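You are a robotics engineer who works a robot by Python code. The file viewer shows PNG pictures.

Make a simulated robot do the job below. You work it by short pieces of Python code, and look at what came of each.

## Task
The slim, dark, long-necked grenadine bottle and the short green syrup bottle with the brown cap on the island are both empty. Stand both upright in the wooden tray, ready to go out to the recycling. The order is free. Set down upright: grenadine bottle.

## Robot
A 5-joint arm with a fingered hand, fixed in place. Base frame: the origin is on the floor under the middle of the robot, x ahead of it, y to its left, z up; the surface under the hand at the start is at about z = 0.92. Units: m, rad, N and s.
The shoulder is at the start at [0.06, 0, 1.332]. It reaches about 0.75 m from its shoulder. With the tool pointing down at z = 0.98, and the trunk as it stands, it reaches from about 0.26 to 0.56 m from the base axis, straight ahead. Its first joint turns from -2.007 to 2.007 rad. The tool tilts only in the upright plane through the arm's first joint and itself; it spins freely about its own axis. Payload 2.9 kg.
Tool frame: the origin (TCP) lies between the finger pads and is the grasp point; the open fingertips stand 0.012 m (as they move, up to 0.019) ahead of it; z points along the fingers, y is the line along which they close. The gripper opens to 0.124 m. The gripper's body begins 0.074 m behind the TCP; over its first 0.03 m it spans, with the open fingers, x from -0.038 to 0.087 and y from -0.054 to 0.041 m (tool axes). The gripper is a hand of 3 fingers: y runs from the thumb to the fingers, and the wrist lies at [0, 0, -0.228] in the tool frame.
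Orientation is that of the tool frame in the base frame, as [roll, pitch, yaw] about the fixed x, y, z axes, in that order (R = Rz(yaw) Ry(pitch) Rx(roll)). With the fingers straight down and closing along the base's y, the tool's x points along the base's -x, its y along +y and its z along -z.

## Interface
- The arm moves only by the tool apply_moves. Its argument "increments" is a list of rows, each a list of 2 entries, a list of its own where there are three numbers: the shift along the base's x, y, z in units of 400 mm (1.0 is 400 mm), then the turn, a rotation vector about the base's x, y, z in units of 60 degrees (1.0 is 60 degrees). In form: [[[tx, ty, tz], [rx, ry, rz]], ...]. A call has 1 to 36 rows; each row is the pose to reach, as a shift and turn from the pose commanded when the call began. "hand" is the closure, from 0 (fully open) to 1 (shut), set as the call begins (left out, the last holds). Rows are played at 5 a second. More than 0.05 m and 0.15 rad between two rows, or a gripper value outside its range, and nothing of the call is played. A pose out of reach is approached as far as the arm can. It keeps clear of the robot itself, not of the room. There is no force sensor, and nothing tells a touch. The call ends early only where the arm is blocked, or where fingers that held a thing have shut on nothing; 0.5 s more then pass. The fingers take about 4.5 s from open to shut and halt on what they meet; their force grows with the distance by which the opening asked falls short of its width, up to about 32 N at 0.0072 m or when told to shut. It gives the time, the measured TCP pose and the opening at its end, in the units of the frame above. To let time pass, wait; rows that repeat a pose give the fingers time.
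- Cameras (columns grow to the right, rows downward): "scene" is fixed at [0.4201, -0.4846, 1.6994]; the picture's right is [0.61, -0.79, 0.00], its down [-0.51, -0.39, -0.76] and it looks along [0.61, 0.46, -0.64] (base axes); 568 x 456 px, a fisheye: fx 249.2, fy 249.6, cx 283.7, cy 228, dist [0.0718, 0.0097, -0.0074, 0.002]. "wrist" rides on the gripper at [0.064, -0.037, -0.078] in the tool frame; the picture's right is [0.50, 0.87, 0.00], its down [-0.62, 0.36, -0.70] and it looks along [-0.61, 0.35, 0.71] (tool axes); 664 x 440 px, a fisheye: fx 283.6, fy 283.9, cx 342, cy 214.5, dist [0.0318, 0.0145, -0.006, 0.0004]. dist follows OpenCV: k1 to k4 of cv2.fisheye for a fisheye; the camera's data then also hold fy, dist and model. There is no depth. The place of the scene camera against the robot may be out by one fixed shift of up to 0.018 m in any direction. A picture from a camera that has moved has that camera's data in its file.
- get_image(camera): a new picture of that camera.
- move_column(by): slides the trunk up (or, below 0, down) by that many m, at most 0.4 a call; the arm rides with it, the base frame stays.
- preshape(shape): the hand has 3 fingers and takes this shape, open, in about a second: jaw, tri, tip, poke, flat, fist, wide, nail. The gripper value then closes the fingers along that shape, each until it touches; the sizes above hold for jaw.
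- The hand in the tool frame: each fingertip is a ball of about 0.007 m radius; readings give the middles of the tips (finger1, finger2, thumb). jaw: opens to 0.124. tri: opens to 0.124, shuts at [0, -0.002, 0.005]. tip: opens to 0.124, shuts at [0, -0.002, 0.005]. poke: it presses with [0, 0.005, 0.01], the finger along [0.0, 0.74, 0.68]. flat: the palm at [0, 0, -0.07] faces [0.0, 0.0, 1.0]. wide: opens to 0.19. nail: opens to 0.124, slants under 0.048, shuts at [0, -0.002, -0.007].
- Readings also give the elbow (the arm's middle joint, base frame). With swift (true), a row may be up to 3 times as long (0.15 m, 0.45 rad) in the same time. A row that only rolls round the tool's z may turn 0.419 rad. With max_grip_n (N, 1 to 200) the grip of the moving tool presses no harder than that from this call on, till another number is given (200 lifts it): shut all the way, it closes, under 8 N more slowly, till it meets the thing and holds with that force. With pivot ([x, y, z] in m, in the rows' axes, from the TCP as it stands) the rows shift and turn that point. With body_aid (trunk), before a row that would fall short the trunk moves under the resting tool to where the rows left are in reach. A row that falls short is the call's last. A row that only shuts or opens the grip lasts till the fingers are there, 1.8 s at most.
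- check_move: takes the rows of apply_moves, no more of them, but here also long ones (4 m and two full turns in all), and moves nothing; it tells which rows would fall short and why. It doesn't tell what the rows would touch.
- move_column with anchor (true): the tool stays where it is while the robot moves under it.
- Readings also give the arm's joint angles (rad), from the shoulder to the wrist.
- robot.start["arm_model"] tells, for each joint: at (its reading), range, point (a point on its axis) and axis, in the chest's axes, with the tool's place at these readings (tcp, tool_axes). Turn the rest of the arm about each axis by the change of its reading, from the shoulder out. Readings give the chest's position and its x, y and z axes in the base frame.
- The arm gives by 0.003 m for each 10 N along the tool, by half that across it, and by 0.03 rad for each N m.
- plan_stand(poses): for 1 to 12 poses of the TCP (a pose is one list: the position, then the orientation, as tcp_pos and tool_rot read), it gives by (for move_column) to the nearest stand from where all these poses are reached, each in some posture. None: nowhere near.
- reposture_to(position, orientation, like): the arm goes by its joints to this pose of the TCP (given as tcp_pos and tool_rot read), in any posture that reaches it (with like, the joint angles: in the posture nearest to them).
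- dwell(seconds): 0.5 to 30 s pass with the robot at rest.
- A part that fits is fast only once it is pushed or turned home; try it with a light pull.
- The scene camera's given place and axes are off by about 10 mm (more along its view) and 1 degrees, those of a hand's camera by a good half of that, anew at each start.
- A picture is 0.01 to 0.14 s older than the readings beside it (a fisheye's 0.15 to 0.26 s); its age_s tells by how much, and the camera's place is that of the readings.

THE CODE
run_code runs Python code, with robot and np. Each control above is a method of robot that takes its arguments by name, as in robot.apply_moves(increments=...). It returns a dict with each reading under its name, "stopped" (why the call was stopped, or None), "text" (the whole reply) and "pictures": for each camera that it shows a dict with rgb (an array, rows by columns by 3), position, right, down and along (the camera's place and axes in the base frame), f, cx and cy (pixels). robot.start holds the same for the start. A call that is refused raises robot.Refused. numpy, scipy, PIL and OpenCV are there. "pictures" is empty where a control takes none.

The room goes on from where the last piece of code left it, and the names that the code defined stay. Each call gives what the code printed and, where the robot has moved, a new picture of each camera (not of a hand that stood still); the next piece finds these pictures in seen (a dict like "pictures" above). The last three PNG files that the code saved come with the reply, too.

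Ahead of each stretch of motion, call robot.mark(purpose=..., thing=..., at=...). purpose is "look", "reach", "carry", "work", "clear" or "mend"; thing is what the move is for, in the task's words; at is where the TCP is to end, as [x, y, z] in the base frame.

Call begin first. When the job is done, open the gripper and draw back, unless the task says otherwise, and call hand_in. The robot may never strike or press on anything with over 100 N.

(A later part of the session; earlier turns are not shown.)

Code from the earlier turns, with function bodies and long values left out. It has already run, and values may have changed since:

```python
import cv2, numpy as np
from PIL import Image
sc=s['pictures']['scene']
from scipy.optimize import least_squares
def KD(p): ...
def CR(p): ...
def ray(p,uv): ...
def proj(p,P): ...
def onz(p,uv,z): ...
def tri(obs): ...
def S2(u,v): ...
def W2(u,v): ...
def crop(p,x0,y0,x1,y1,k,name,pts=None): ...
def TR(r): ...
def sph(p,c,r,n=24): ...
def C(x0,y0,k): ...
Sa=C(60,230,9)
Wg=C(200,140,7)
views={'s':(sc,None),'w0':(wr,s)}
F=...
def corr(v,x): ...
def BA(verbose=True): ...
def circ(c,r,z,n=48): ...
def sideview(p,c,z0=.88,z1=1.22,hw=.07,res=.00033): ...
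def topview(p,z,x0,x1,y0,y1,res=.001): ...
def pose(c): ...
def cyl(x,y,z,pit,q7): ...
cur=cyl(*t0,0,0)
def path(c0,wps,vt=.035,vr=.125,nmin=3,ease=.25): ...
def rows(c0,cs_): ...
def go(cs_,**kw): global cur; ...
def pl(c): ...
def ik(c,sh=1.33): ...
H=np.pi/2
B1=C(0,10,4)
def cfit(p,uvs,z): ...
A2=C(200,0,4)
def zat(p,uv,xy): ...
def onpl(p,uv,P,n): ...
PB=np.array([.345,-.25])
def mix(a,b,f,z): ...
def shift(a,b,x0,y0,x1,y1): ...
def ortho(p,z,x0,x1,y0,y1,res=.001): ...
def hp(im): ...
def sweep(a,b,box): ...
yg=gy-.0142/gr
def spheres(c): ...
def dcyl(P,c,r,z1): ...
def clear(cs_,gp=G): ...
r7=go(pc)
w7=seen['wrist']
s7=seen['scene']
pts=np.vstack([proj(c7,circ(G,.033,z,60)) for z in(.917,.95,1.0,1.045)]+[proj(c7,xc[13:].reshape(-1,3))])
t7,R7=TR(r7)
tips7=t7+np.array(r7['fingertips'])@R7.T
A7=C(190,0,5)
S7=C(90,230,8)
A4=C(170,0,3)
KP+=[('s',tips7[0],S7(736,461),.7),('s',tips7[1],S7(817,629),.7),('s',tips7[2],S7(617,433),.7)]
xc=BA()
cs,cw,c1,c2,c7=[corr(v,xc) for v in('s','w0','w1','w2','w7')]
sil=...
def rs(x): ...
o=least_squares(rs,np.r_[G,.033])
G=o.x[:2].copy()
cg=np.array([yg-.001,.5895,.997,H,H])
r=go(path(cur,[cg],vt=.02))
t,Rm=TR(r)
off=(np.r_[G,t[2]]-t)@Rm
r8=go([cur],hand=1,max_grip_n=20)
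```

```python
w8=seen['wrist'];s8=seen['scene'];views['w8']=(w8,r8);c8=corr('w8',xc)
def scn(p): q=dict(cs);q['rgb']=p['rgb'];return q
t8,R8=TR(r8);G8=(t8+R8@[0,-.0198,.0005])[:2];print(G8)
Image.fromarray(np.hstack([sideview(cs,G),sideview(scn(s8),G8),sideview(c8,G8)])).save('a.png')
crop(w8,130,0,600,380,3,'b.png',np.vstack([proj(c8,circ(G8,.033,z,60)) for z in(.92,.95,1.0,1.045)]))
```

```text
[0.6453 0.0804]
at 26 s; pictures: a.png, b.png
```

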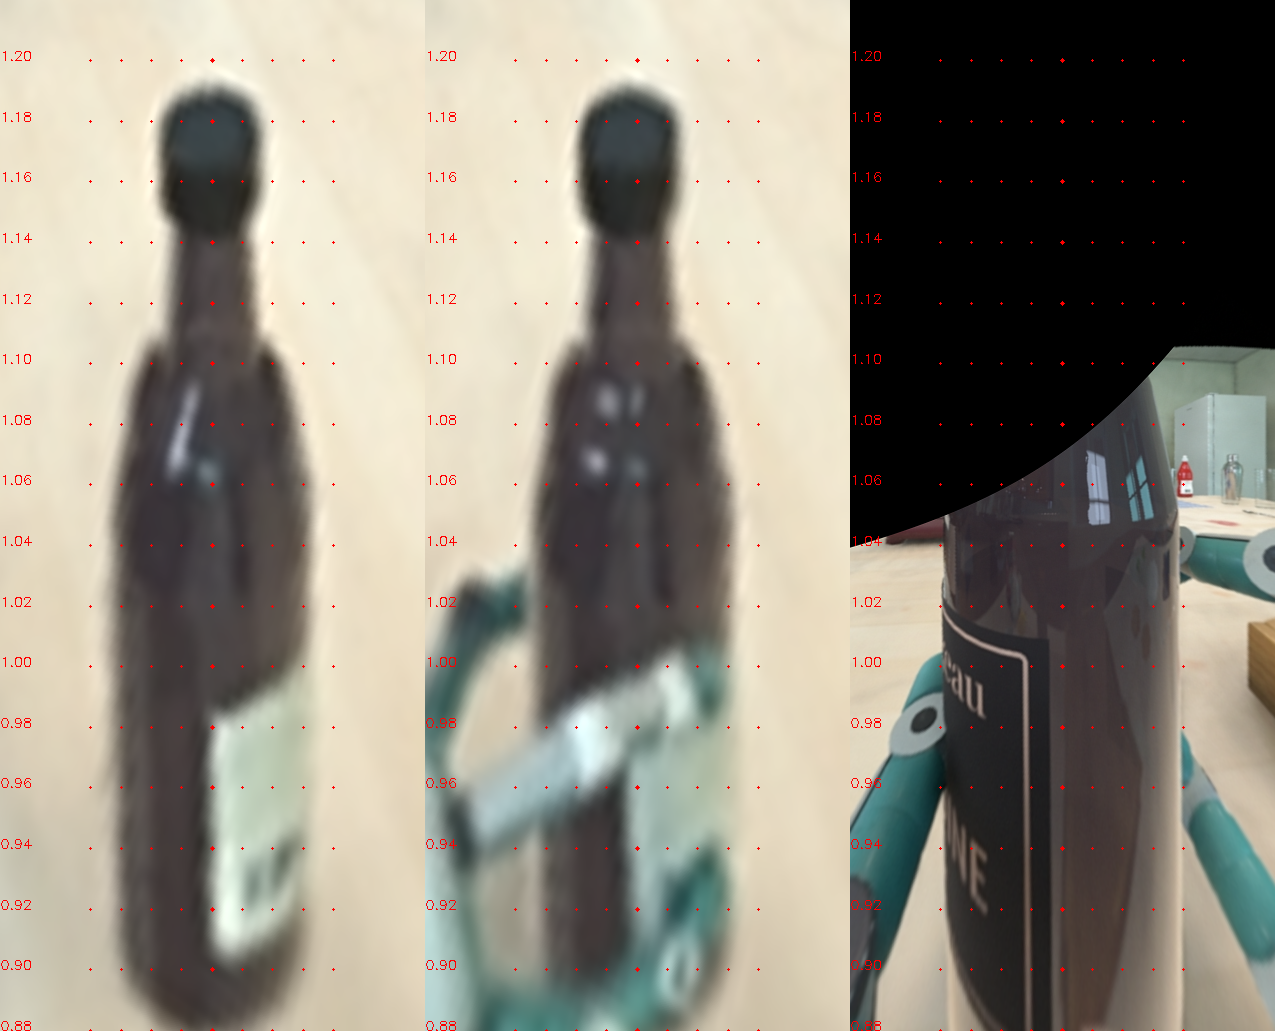

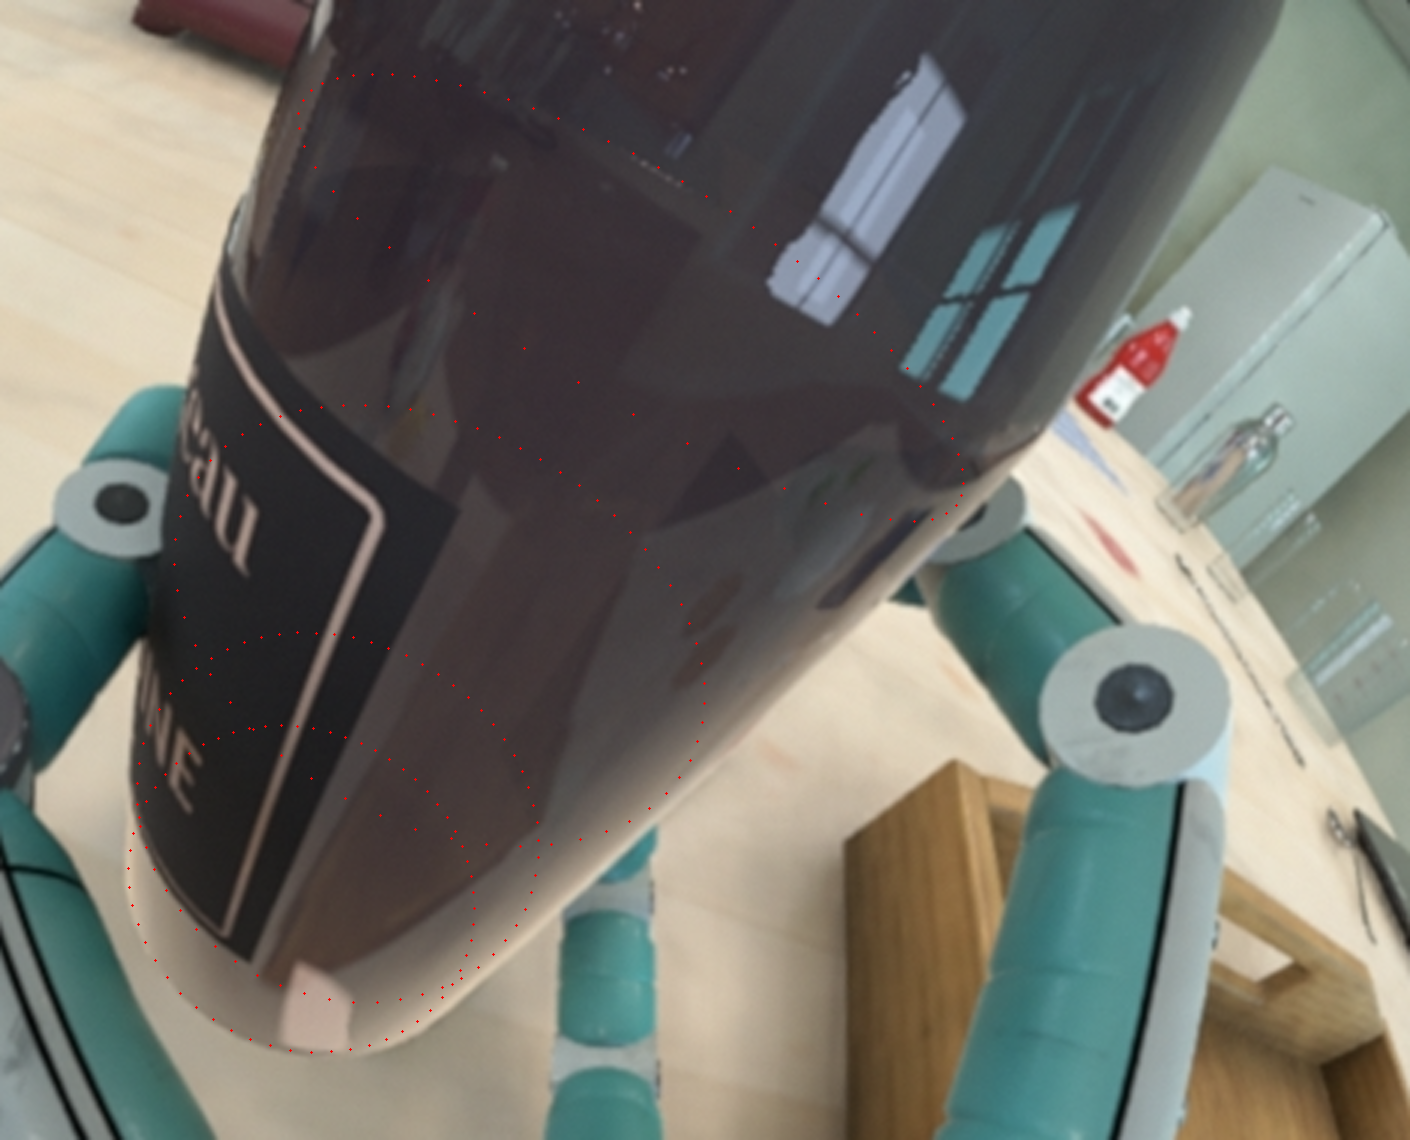

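```python
yp=-.37;rp=.575
a=cur.copy();b=np.array([yp,rp,1.022,H,H])
pd=path(cur,[mix(a,b,.01,1.04),mix(a,b,.25,1.078),mix(a,b,.75,1.078),mix(a,b,.99,1.042),b],vt=.028,vr=.1)
clear(list(pd)+[np.array([yp,rp,1.004,H,H]),np.array([yp,rp-.065,1.01,H,H]),np.array([yp,rp-.09,1.1,H-.2,H])],gp=np.array([.603,-.189]))
print(robot.check_move(increments=rows(cur,pd))['text'])
```

```text
[0.1057 0.5895 1.     1.5708 1.5708] green 0.191 gren 0.172 table 0.017 rim 0.031 q6 -1.30
[0.1054 0.5895 1.009  1.5708 1.5708] green 0.193 gren 0.172 table 0.026 rim 0.036 q6 -1.33
[0.104  0.5894 1.0239 1.5708 1.5708] green 0.194 gren 0.171 table 0.041 rim 0.045 q6 -1.36
[0.0984 0.5893 1.0444 1.5708 1.5708] green 0.194 gren 0.169 table 0.062 rim 0.059 q6 -1.39
[0.0669 0.5883 1.0623 1.5708 1.5708] green 0.187 gren 0.154 table 0.079 rim 0.057 q6 -1.41
[0.0258 0.5871 1.0736 1.5708 1.5708] green 0.177 gren 0.132 table 0.091 rim 0.052 q6 -1.42
[-0.0189  0.5857  1.078   1.5708  1.5708] green 0.164 gren 0.107 table 0.095 rim 0.052 q6 -1.43
[-0.0646  0.5843  1.078   1.5708  1.5708] green 0.149 gren 0.081 table 0.095 rim 0.055 q6 -1.44
[-0.1104  0.5829  1.078   1.5708  1.5708] green 0.134 gren 0.055 table 0.095 rim 0.065 q6 -1.45
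[-0.1563  0.5815  1.078   1.5708  1.5708] green 0.119 gren 0.029 table 0.095 rim 0.070 q6 -1.45
[-0.2024  0.5801  1.078   1.5708  1.5708] green 0.104 gren 0.003 table 0.095 rim 0.075 q6 -1.46
[-0.2485  0.5787  1.078   1.5708  1.5708] green 0.088 gren -0.009 table 0.095 rim 0.080 q6 -1.47
[-0.2937  0.5773  1.0731  1.5708  1.5708] green 0.072 gren -0.009 table 0.090 rim 0.082 q6 -1.47
[-0.3341  0.5761  1.0617  1.5708  1.5708] green 0.058 gren -0.008 table 0.079 rim 0.080 q6 -1.47
[-0.3604  0.5753  1.0477  1.5708  1.5708] green 0.045 gren 0.007 table 0.065 rim 0.075 q6 -1.46
[-0.3683  0.5751  1.0337  1.5708  1.5708] green 0.039 gren 0.004 table 0.051 rim 0.067 q6 -1.44
[-0.3699  0.575   1.0249  1.5708  1.5708] green 0.037 gren 0.004 table 0.042 rim 0.062 q6 -1.43
[-0.37    0.575   1.022   1.5708  1.5708] green 0.036 gren 0.004 table 0.039 rim 0.060 q6 -1.43
[-0.37    0.575   1.004   1.5708  1.5708] green 0.036 gren 0.004 table 0.021 rim 0.051 q6 -1.39
[-0.37    0.51    1.01    1.5708  1.5708] green 0.051 gren 0.036 table 0.027 rim 0.031 q6 -1.71
[-0.37    0.485   1.1     1.3708  1.5708] green 0.064 gren 0.057 table 0.117 rim 0.126 q6 -1.65
every row is in reach
fingertips at the last pose, as now bent (base frame): [[0.594, -0.225, 1.051], [0.594, -0.225, 0.995], [0.62, -0.158, 1.023]]
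at 26 s; pictures: scene, wrist
```

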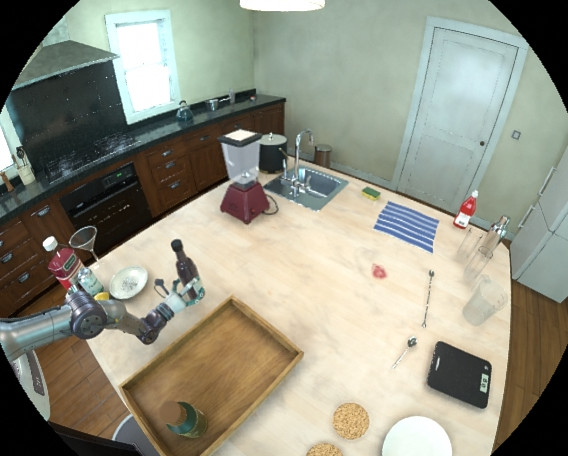

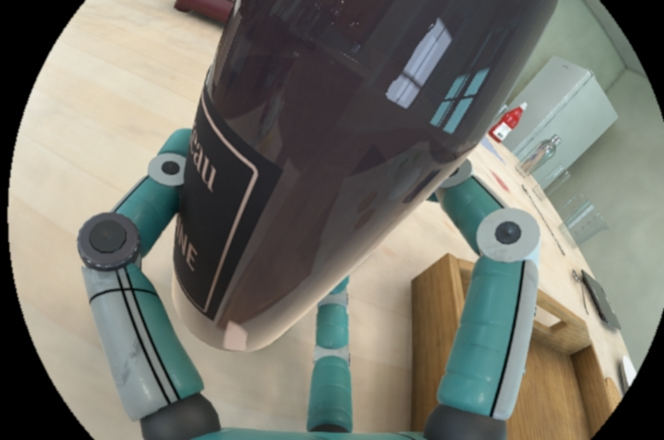

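```python
yp=-.335;b=np.array([yp,rp,1.02,H,H])
pd=path(cur,[mix(a,b,.01,1.04),mix(a,b,.25,1.076),mix(a,b,.75,1.076),mix(a,b,.99,1.042),b],vt=.028,vr=.1)
robot.mark(purpose='carry',thing='grenadine bottle',at=pose([yp,rp,1.005,H,H])[0].tolist())
r9=go(pd)
w9=robot.get_image(camera='wrist')['pictures']['wrist'];s9=robot.get_image(camera='scene')['pictures']['scene'];views['w9']=(w9,r9);c9=corr('w9',xc)
print(shift(w8,w9,235,150,268,190),shift(w8,w9,195,295,220,318))
t9,R9=TR(r9);G9=(t9+R9@[0,-.0198,0])[:2];print(G9)
Image.fromarray(np.hstack([sideview(scn(s9),G9),sideview(c9,G9)])).save('a.png')
```

```text
t: 29.9
tcp_pos: [0.6031, -0.19, 1.0215]
tool_rot: [0.915, -1.568, 1.888]
finger_gap: 0.0675
shape: jaw
fingertips: [[0.0273, 0.0142, 0.0038], [-0.0261, 0.0146, 0.0035], [0.0001, -0.0562, 0.0039]]
joint angles: [0.339, 1.77, 0.0, 1.23, 0.0, -1.433, 1.571]
elbow: [0.325, -0.0928, 1.2414]
joints allow a turn about the tool's z of: [1.396, -4.538]
trunk travel left (down, up): [-0.873, 0.117]
chest position: [0.0029, 0.0002, 1.3327]
chest axes: [[1.0, 0.0, -0.0017], [0.0, 1.0, -0.0003], [0.0017, 0.0003, 1.0]]
stopped None rows 17 cmd [ 0.603 -0.189  1.02 ] err [ 0.0001 -0.001   0.0015] [-0.0027 -0.0009 -0.0036]
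Traceback (most recent call last):
  File "code26", line 7, in <module>
    print(shift(w8,w9,235,150,268,190),shift(w8,w9,195,295,220,318))
          ~~~~~^^^^^^^^^^^^^^^^^^^^^^^
  File "code16", line 8, in shift
    M=np.eye(2,3,dtype=np.float32);cc,M=cv2.findTransformECC(g(a),g(b),M,cv2.MOTION_TRANSLATION);return M[:,2],cc
                                        ~~~~~~~~~~~~~~~~~~~~^^^^^^^^^^^^^^^^^^^^^^^^^^^^^^^^^^^^
cv2.error: OpenCV(4.12.0) /io/opencv/modules/video/src/ecc.cpp:589: error: (-7:Iterations do not converge) The algorithm stopped before its convergence. The correlation is going to be minimized. Images may be uncorrelated or non-overlapped in function 'findTransformECC'
at 30 s; pictures: scene, wrist
```

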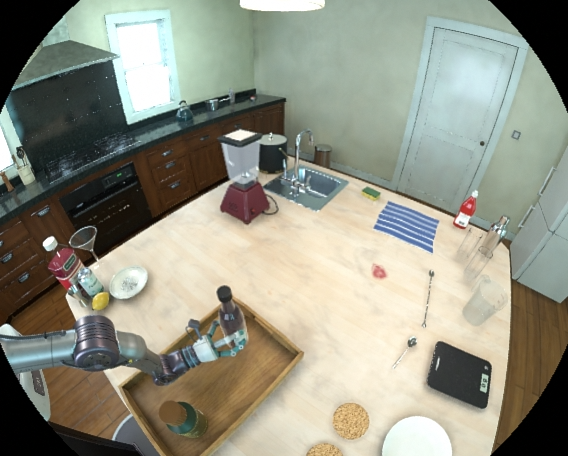

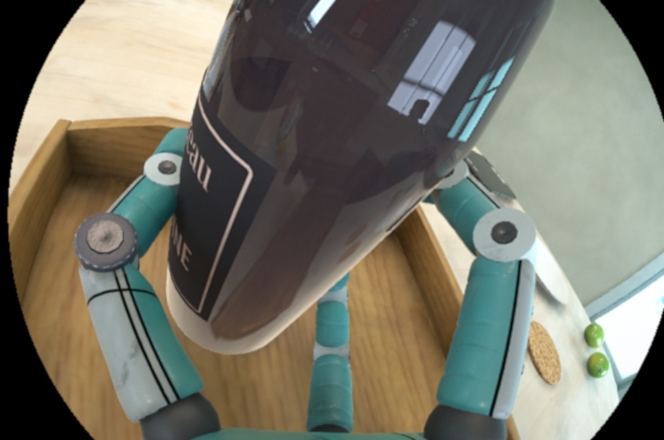

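```python
t9,R9=TR(r9);G9=(t9+R9@[0,-.0208,-.001])[:2];print(G9)
Image.fromarray(np.hstack([sideview(scn(s9),G9),sideview(c9,G9)])).save('a.png')
Image.fromarray(np.hstack([crop(w,160,130,290,360,5,None) for w in(w8,w9)])).save('b.png')
```

```text
[ 0.6091 -0.17  ]
at 30 s; pictures: a.png, b.png
```

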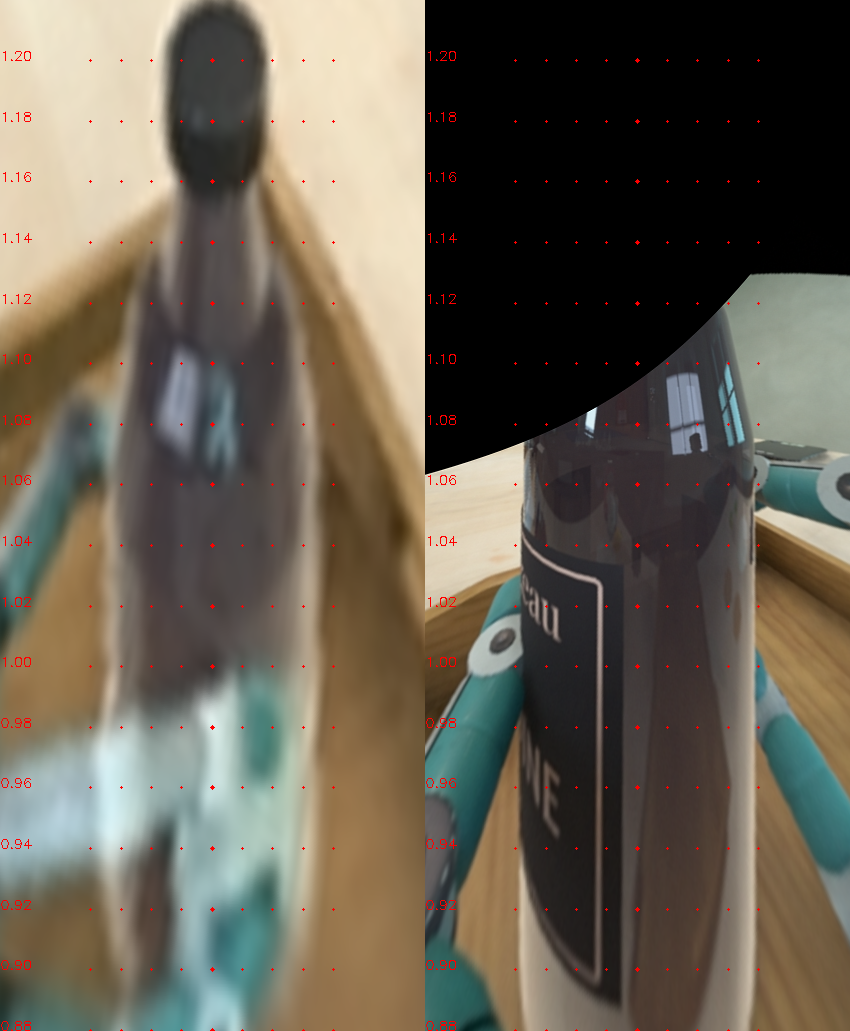

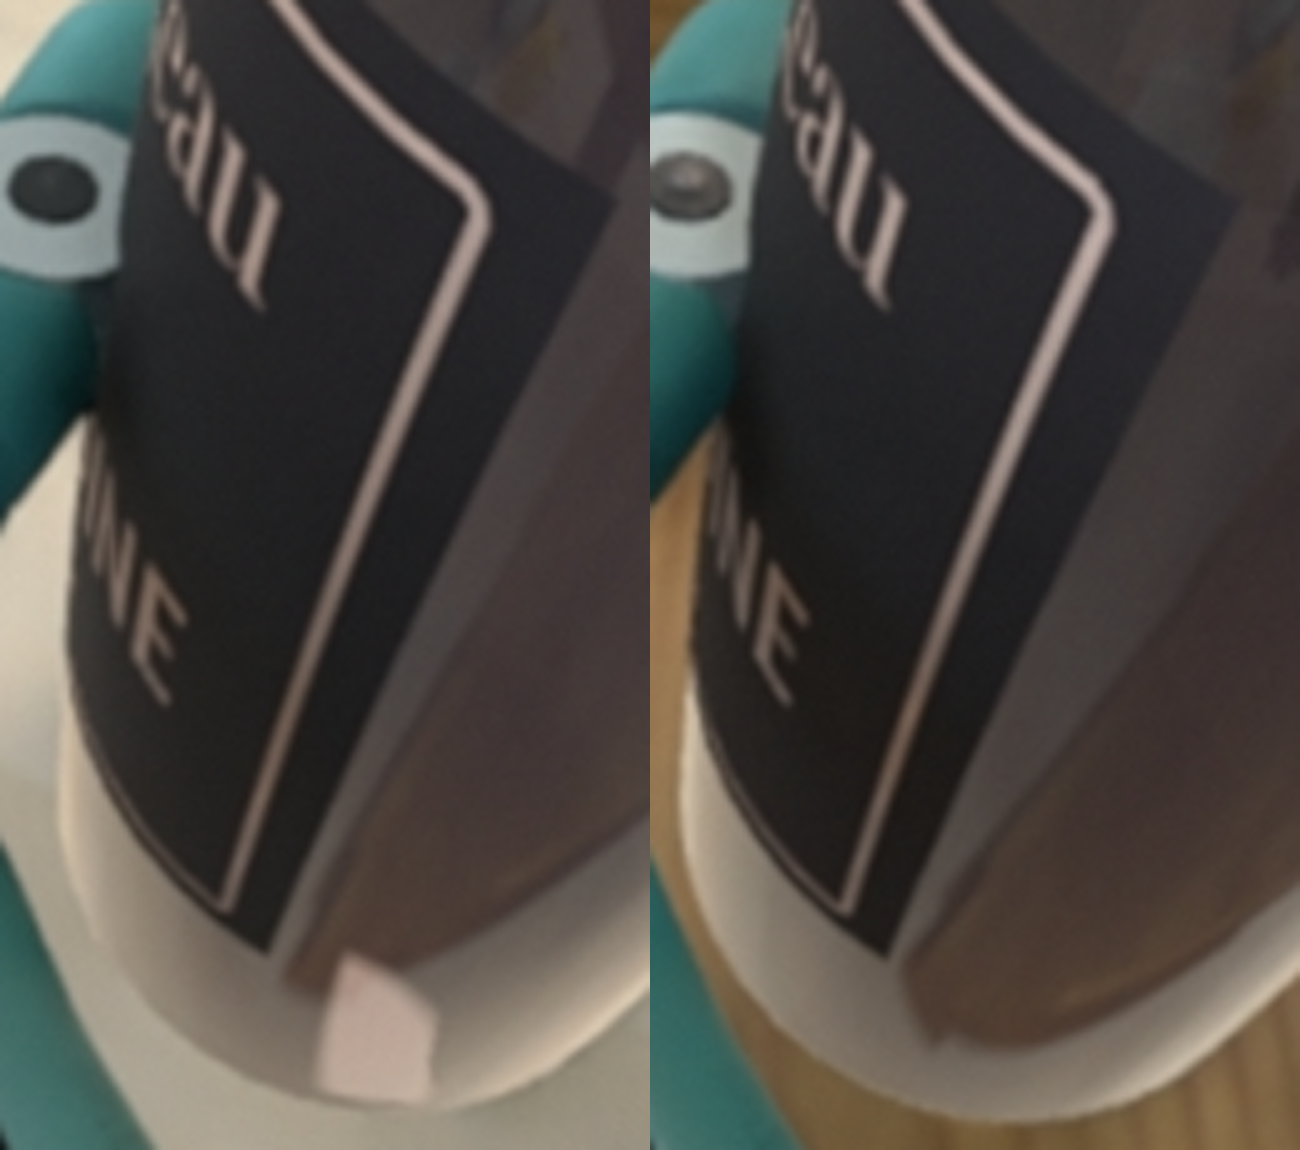

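```python
r10=go(path(cur,[[yp,rp,1.0025,H,H]],vt=.006))
w10=robot.get_image(camera='wrist')['pictures']['wrist']
Image.fromarray(np.hstack([crop(w,160,130,290,360,5,None) for w in(w9,w10)])).save('b.png')
try: print(shift(w9,w10,228,150,260,190),shift(w9,w10,190,295,212,318))
except Exception as e: print('no match')
```

```text
t: 31.1
tcp_pos: [0.6034, -0.19, 1.007]
tool_rot: [0.401, -1.564, 2.4]
finger_gap: 0.0672
shape: jaw
fingertips: [[0.0257, 0.0155, 0.004], [-0.0261, 0.0146, 0.0035], [0.0001, -0.0562, 0.0039]]
joint angles: [0.339, 1.838, 0.0, 1.129, 0.0, -1.401, 1.569]
elbow: [0.3182, -0.0902, 1.2223]
joints allow a turn about the tool's z of: [1.396, -4.538]
trunk travel left (down, up): [-0.873, 0.117]
chest position: [0.0001, 0.0007, 1.3326]
chest axes: [[1.0, 0.0, -0.0004], [0.0, 1.0, -0.0006], [0.0004, 0.0006, 1.0]]
stopped None rows 4 cmd [ 0.603  -0.189   1.0025] err [ 0.0004 -0.001   0.0045] [-0.0046 -0.005  -0.0056]
(array([-0.2671, -1.0623], dtype=float32), 0.9965265137553901) (array([ 0.0729, -0.3375], dtype=float32), 0.9901021389388052)
at 31 s; pictures: scene, wrist, b.png
```

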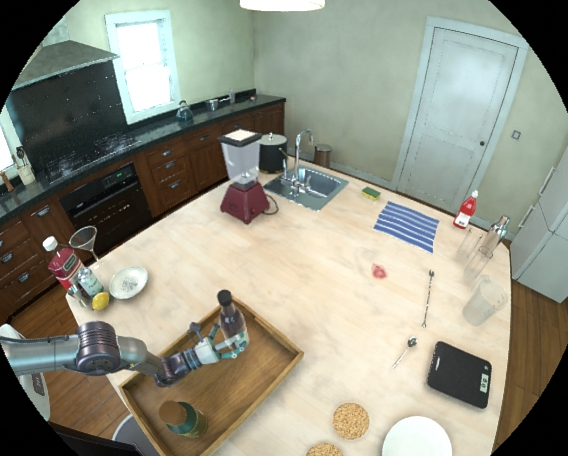

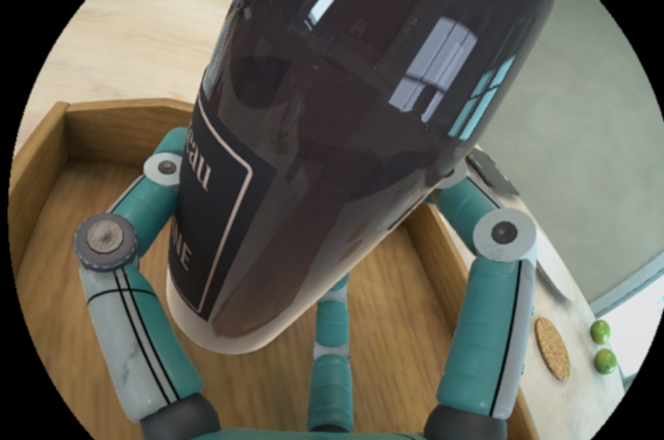

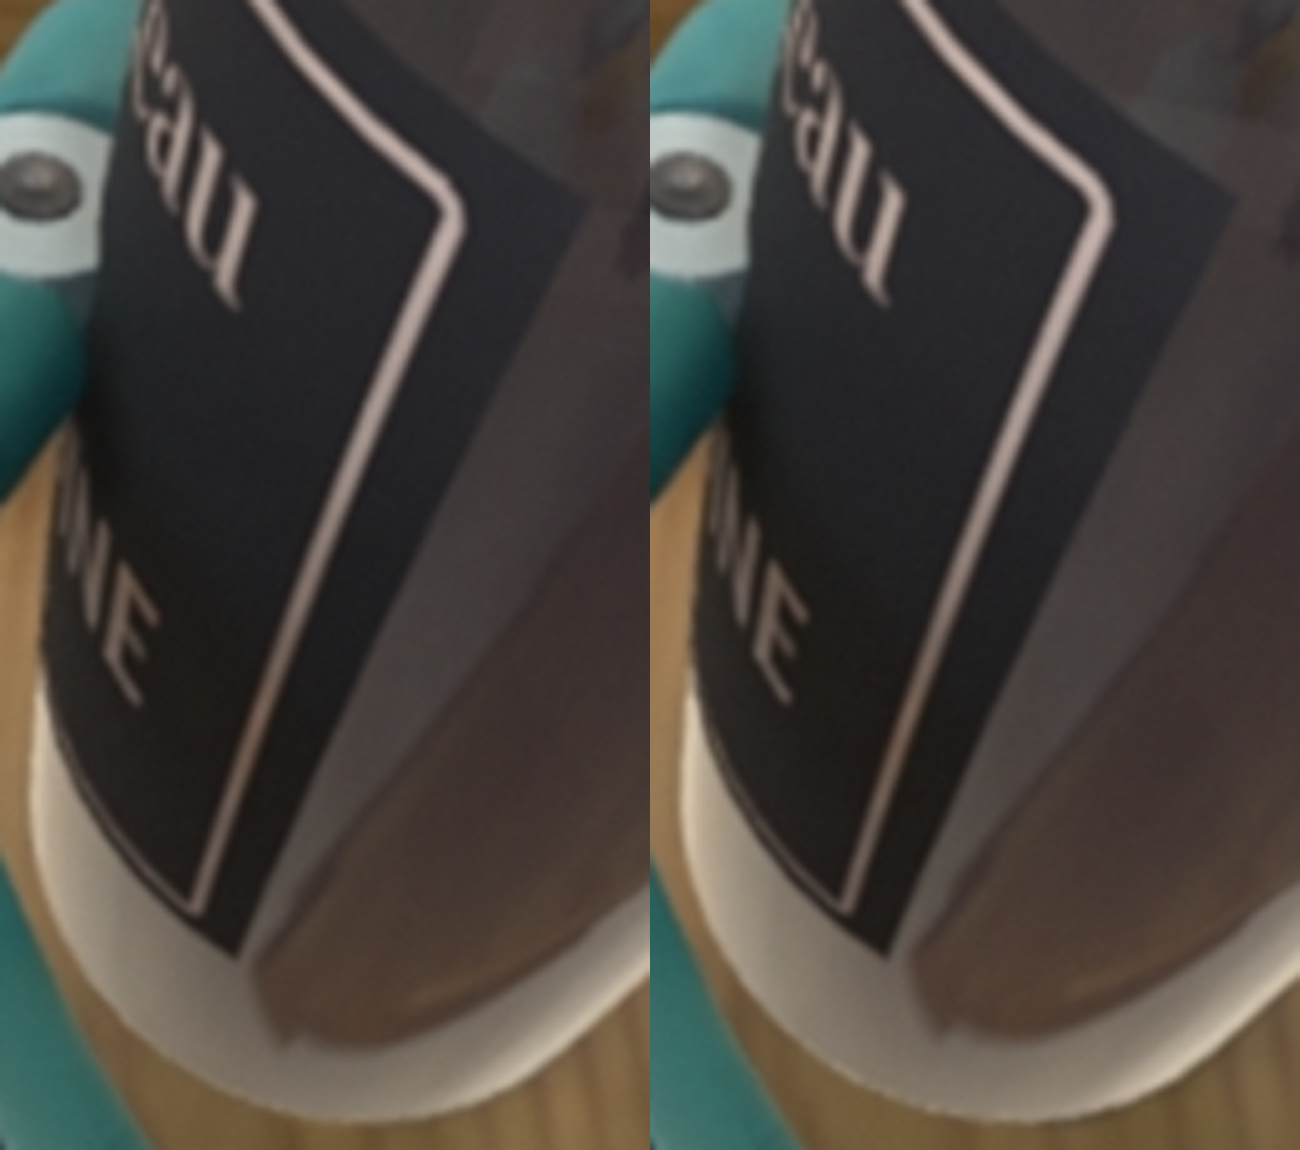

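```python
cend=np.array([yp+.09,.455,1.14,H-.45,H])
robot.mark(purpose='clear',thing='grenadine bottle',at=pose(cend)[0].tolist())
r11=go([cur],hand=0)
pe=path(cur,[[yp+.006,rp-.03,1.007,H,H],[yp+.012,rp-.07,1.03,H-.03,H],cend],vt=.028,vr=.11)
clear(pe,gp=G9)
print(robot.check_move(increments=rows(cur,pe))['text'])
```

```text
t: 32.3
tcp_pos: [0.6014, -0.1899, 1.0042]
tool_rot: [-0.702, -1.569, -2.782]
finger_gap: 0.1228
shape: jaw
fingertips: [[0.0603, 0.0343, 0.0047], [-0.0601, 0.0338, 0.0046], [0.0, -0.0684, 0.005]]
joint angles: [0.339, 1.843, 0.0, 1.124, 0.0, -1.398, 1.573]
elbow: [0.3196, -0.0916, 1.221]
joints allow a turn about the tool's z of: [1.396, -4.538]
trunk travel left (down, up): [-0.873, 0.117]
chest position: [0.0008, 0.0006, 1.3315]
chest axes: [[1.0, 0.0, -0.0009], [0.0, 1.0, -0.0005], [0.0009, 0.0005, 1.0]]
stopped None rows 1 cmd [ 0.603  -0.189   1.0025] err [-0.0016 -0.0009  0.0017] [ 0.0006 -0.0017 -0.0074]
[-0.3338  0.5694  1.0027  1.5708  1.5708] green 0.048 gren 0.007 table 0.020 rim 0.038 q6 -1.42
[-0.3304  0.5529  1.0052  1.5708  1.5708] green 0.052 gren 0.013 table 0.022 rim 0.035 q6 -1.51
[-0.3268  0.5278  1.0136  1.5649  1.5708] green 0.058 gren 0.024 table 0.031 rim 0.035 q6 -1.63
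[-0.3231  0.5052  1.0298  1.5412  1.5708] green 0.068 gren 0.038 table 0.047 rim 0.044 q6 -1.73
[-0.3133  0.4875  1.0508  1.4902  1.5708] green 0.071 gren 0.047 table 0.068 rim 0.058 q6 -1.78
[-0.2984  0.4732  1.0737  1.4098  1.5708] green 0.080 gren 0.056 table 0.091 rim 0.090 q6 -1.76
[-0.2798  0.4627  1.0981  1.3093  1.5708] green 0.096 gren 0.068 table 0.116 rim 0.131 q6 -1.67
[-0.2609  0.457   1.1212  1.2068  1.5708] green 0.109 gren 0.067 table 0.141 rim 0.140 q6 -1.51
[-0.2489  0.4553  1.1354  1.1422  1.5708] green 0.118 gren 0.065 table 0.156 rim 0.147 q6 -1.37
[-0.245   0.455   1.14    1.1208  1.5708] green 0.121 gren 0.064 table 0.161 rim 0.150 q6 -1.32
every row is in reach
fingertips at the last pose, as now bent (base frame): [[0.523, -0.152, 1.193], [0.472, -0.139, 1.085], [0.522, -0.046, 1.139]]
at 32 s; pictures: scene, wrist
```

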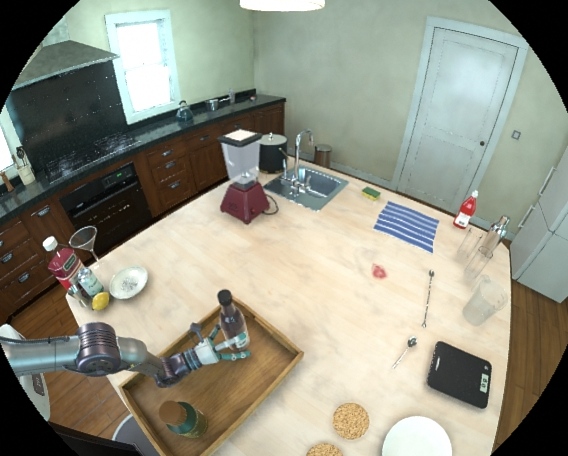

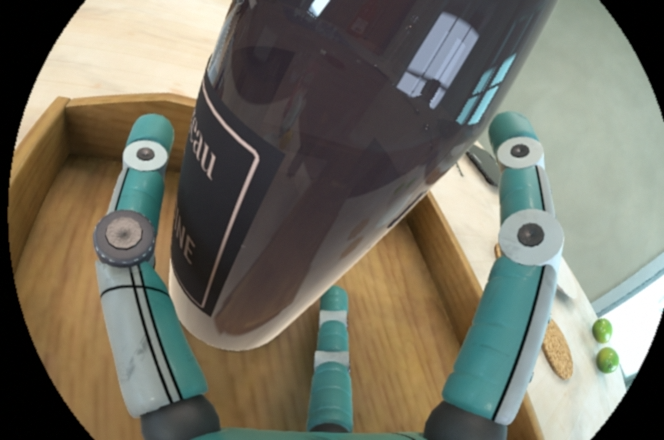

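```python
cend=np.array([yp+.13,.42,1.17,H-.65,H])
pe=path(cur,[[yp+.006,rp-.03,1.007,H,H],[yp+.012,rp-.07,1.03,H-.03,H],cend],vt=.03,vr=.12)
clear(pe[-5:],gp=G9)
ck=robot.check_move(increments=rows(cur,pe))['text'];print(ck);assert ck.startswith('every')
robot.mark(purpose='clear',thing='grenadine bottle',at=pose(cend)[0].tolist())
r12=go(pe)
sE=robot.get_image(camera='scene')['pictures']['scene']
Image.fromarray(np.hstack([crop(p,30,215,320,456,3,None) for p in(sc,sE)])).save('a.png')
Image.fromarray(np.hstack([sideview(scn(sE),G9,.84,1.22,res=.0004),sideview(scn(sE),PB,.80,1.18,res=.0004)[:950]][:2]) if sideview(scn(sE),G9,.84,1.22,res=.0004).shape[0]==950 else sideview(scn(sE),G9)).save('b.png')
```

```text
[-0.2599  0.4377  1.1161  1.2104  1.5708] green 0.102 gren 0.086 table 0.135 rim 0.133 q6 -1.61
[-0.2379  0.4285  1.1384  1.0943  1.5708] green 0.112 gren 0.088 table 0.160 rim 0.144 q6 -1.39
[-0.2196  0.4231  1.1561  0.9977  1.5708] green 0.121 gren 0.091 table 0.180 rim 0.157 q6 -1.16
[-0.2086  0.4207  1.1666  0.9399  1.5708] green 0.127 gren 0.093 table 0.192 rim 0.165 q6 -1.01
[-0.205   0.42    1.17    0.9208  1.5708] green 0.129 gren 0.093 table 0.196 rim 0.168 q6 -0.95
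every row is in reach
fingertips at the last pose, as now bent (base frame): [[0.504, -0.128, 1.216], [0.432, -0.113, 1.12], [0.489, -0.021, 1.168]]
t: 35.1
tcp_pos: [0.4703, -0.0871, 1.1716]
tool_rot: [3.136, -0.917, -0.208]
finger_gap: 0.1231
shape: jaw
fingertips: [[0.0603, 0.0343, 0.0047], [-0.0603, 0.0353, 0.0044], [0.0011, -0.0692, 0.0053]]
joint angles: [0.209, 0.693, 0.0, 2.484, 0.0, -0.953, 1.569]
elbow: [0.2679, -0.0429, 1.5356]
joints allow a turn about the tool's z of: [1.396, -4.538]
trunk travel left (down, up): [-0.873, 0.117]
chest position: [0.0003, 0.001, 1.3315]
chest axes: [[1.0, 0.0, -0.0005], [0.0, 1.0, -0.0008], [0.0005, 0.0008, 1.0]]
stopped None rows 12 cmd [ 0.4712 -0.0855  1.17  ] err [-0.0009 -0.0016  0.0016] [-0.0025  0.0044 -0.0074]
at 35 s; pictures: scene, wrist, a.png, b.png
```

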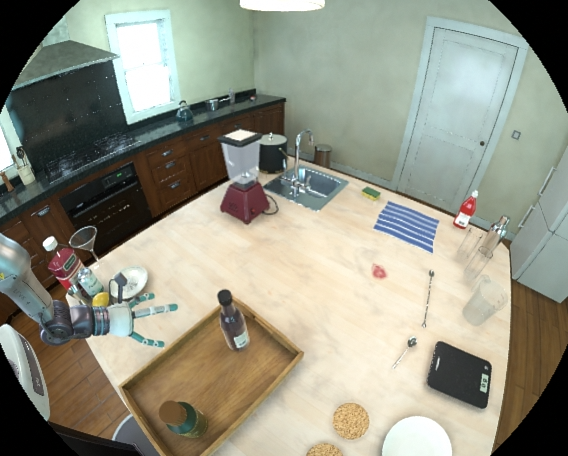

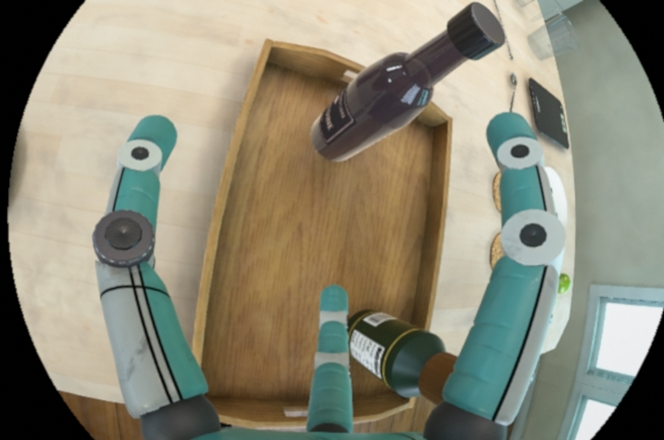

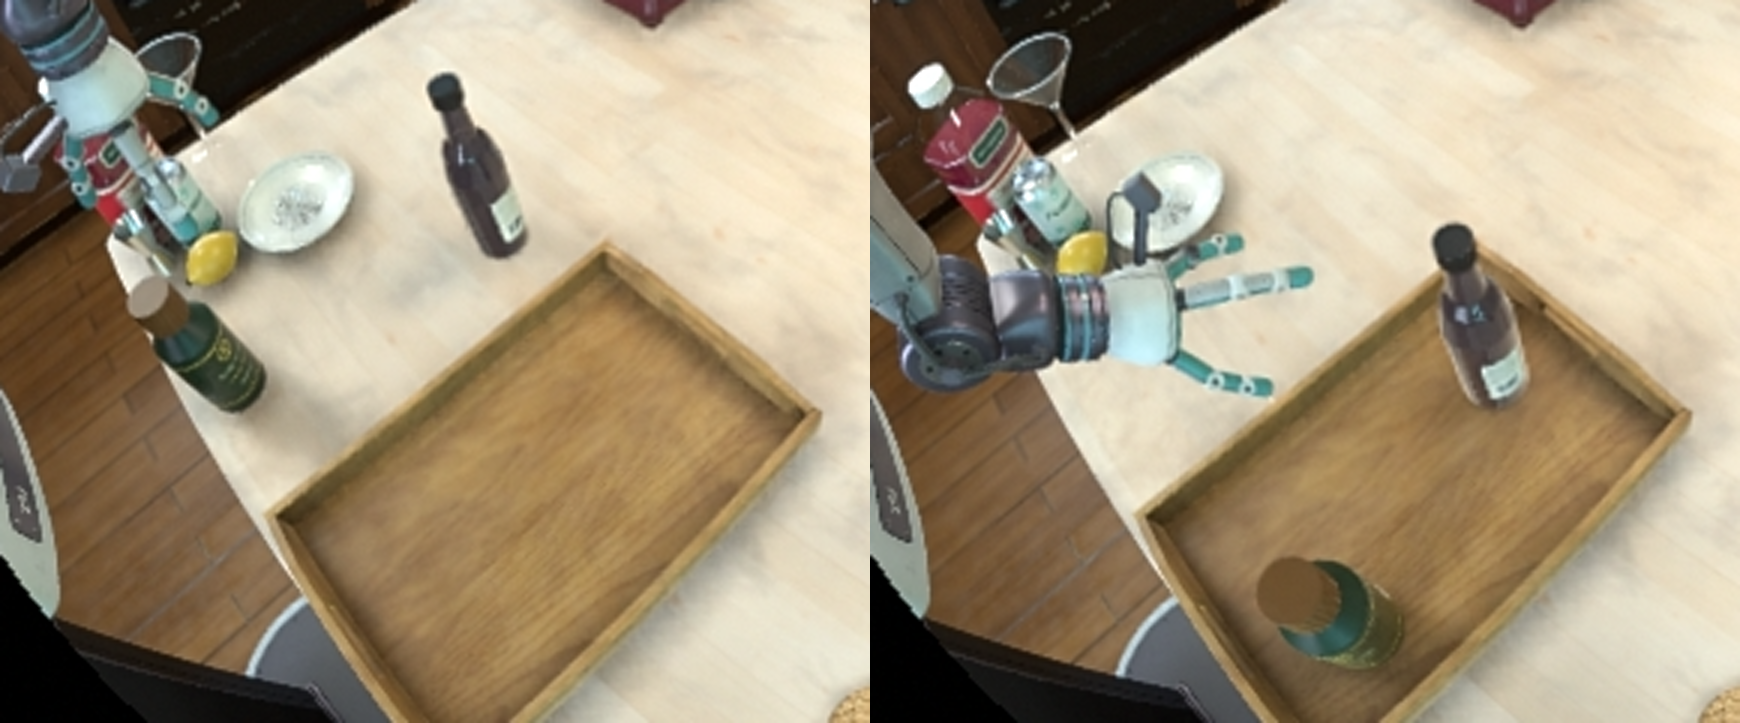

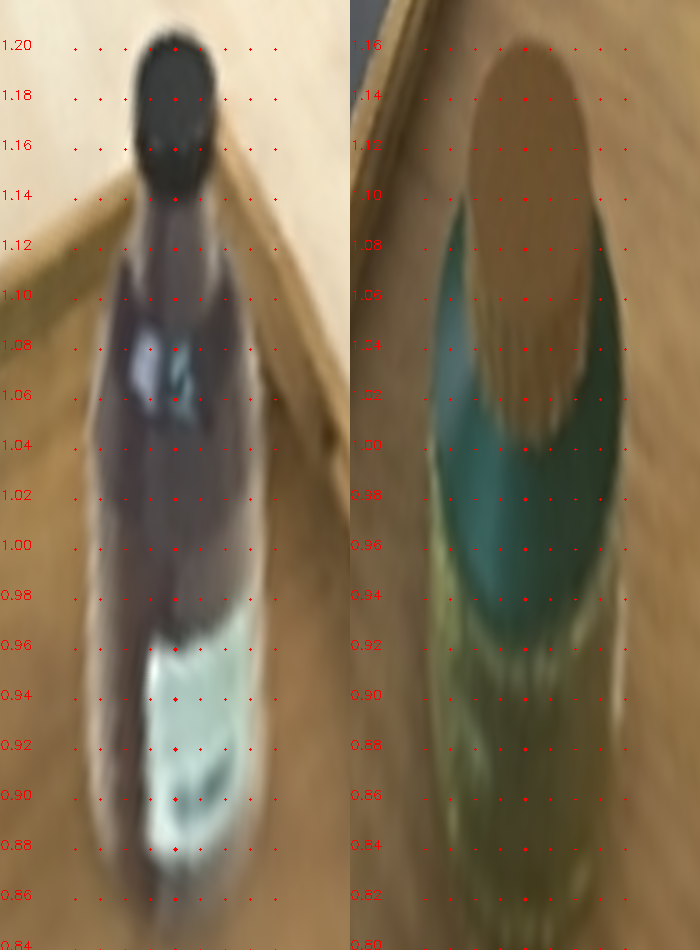

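Request:
hand_in()

```text
Handed in.
```

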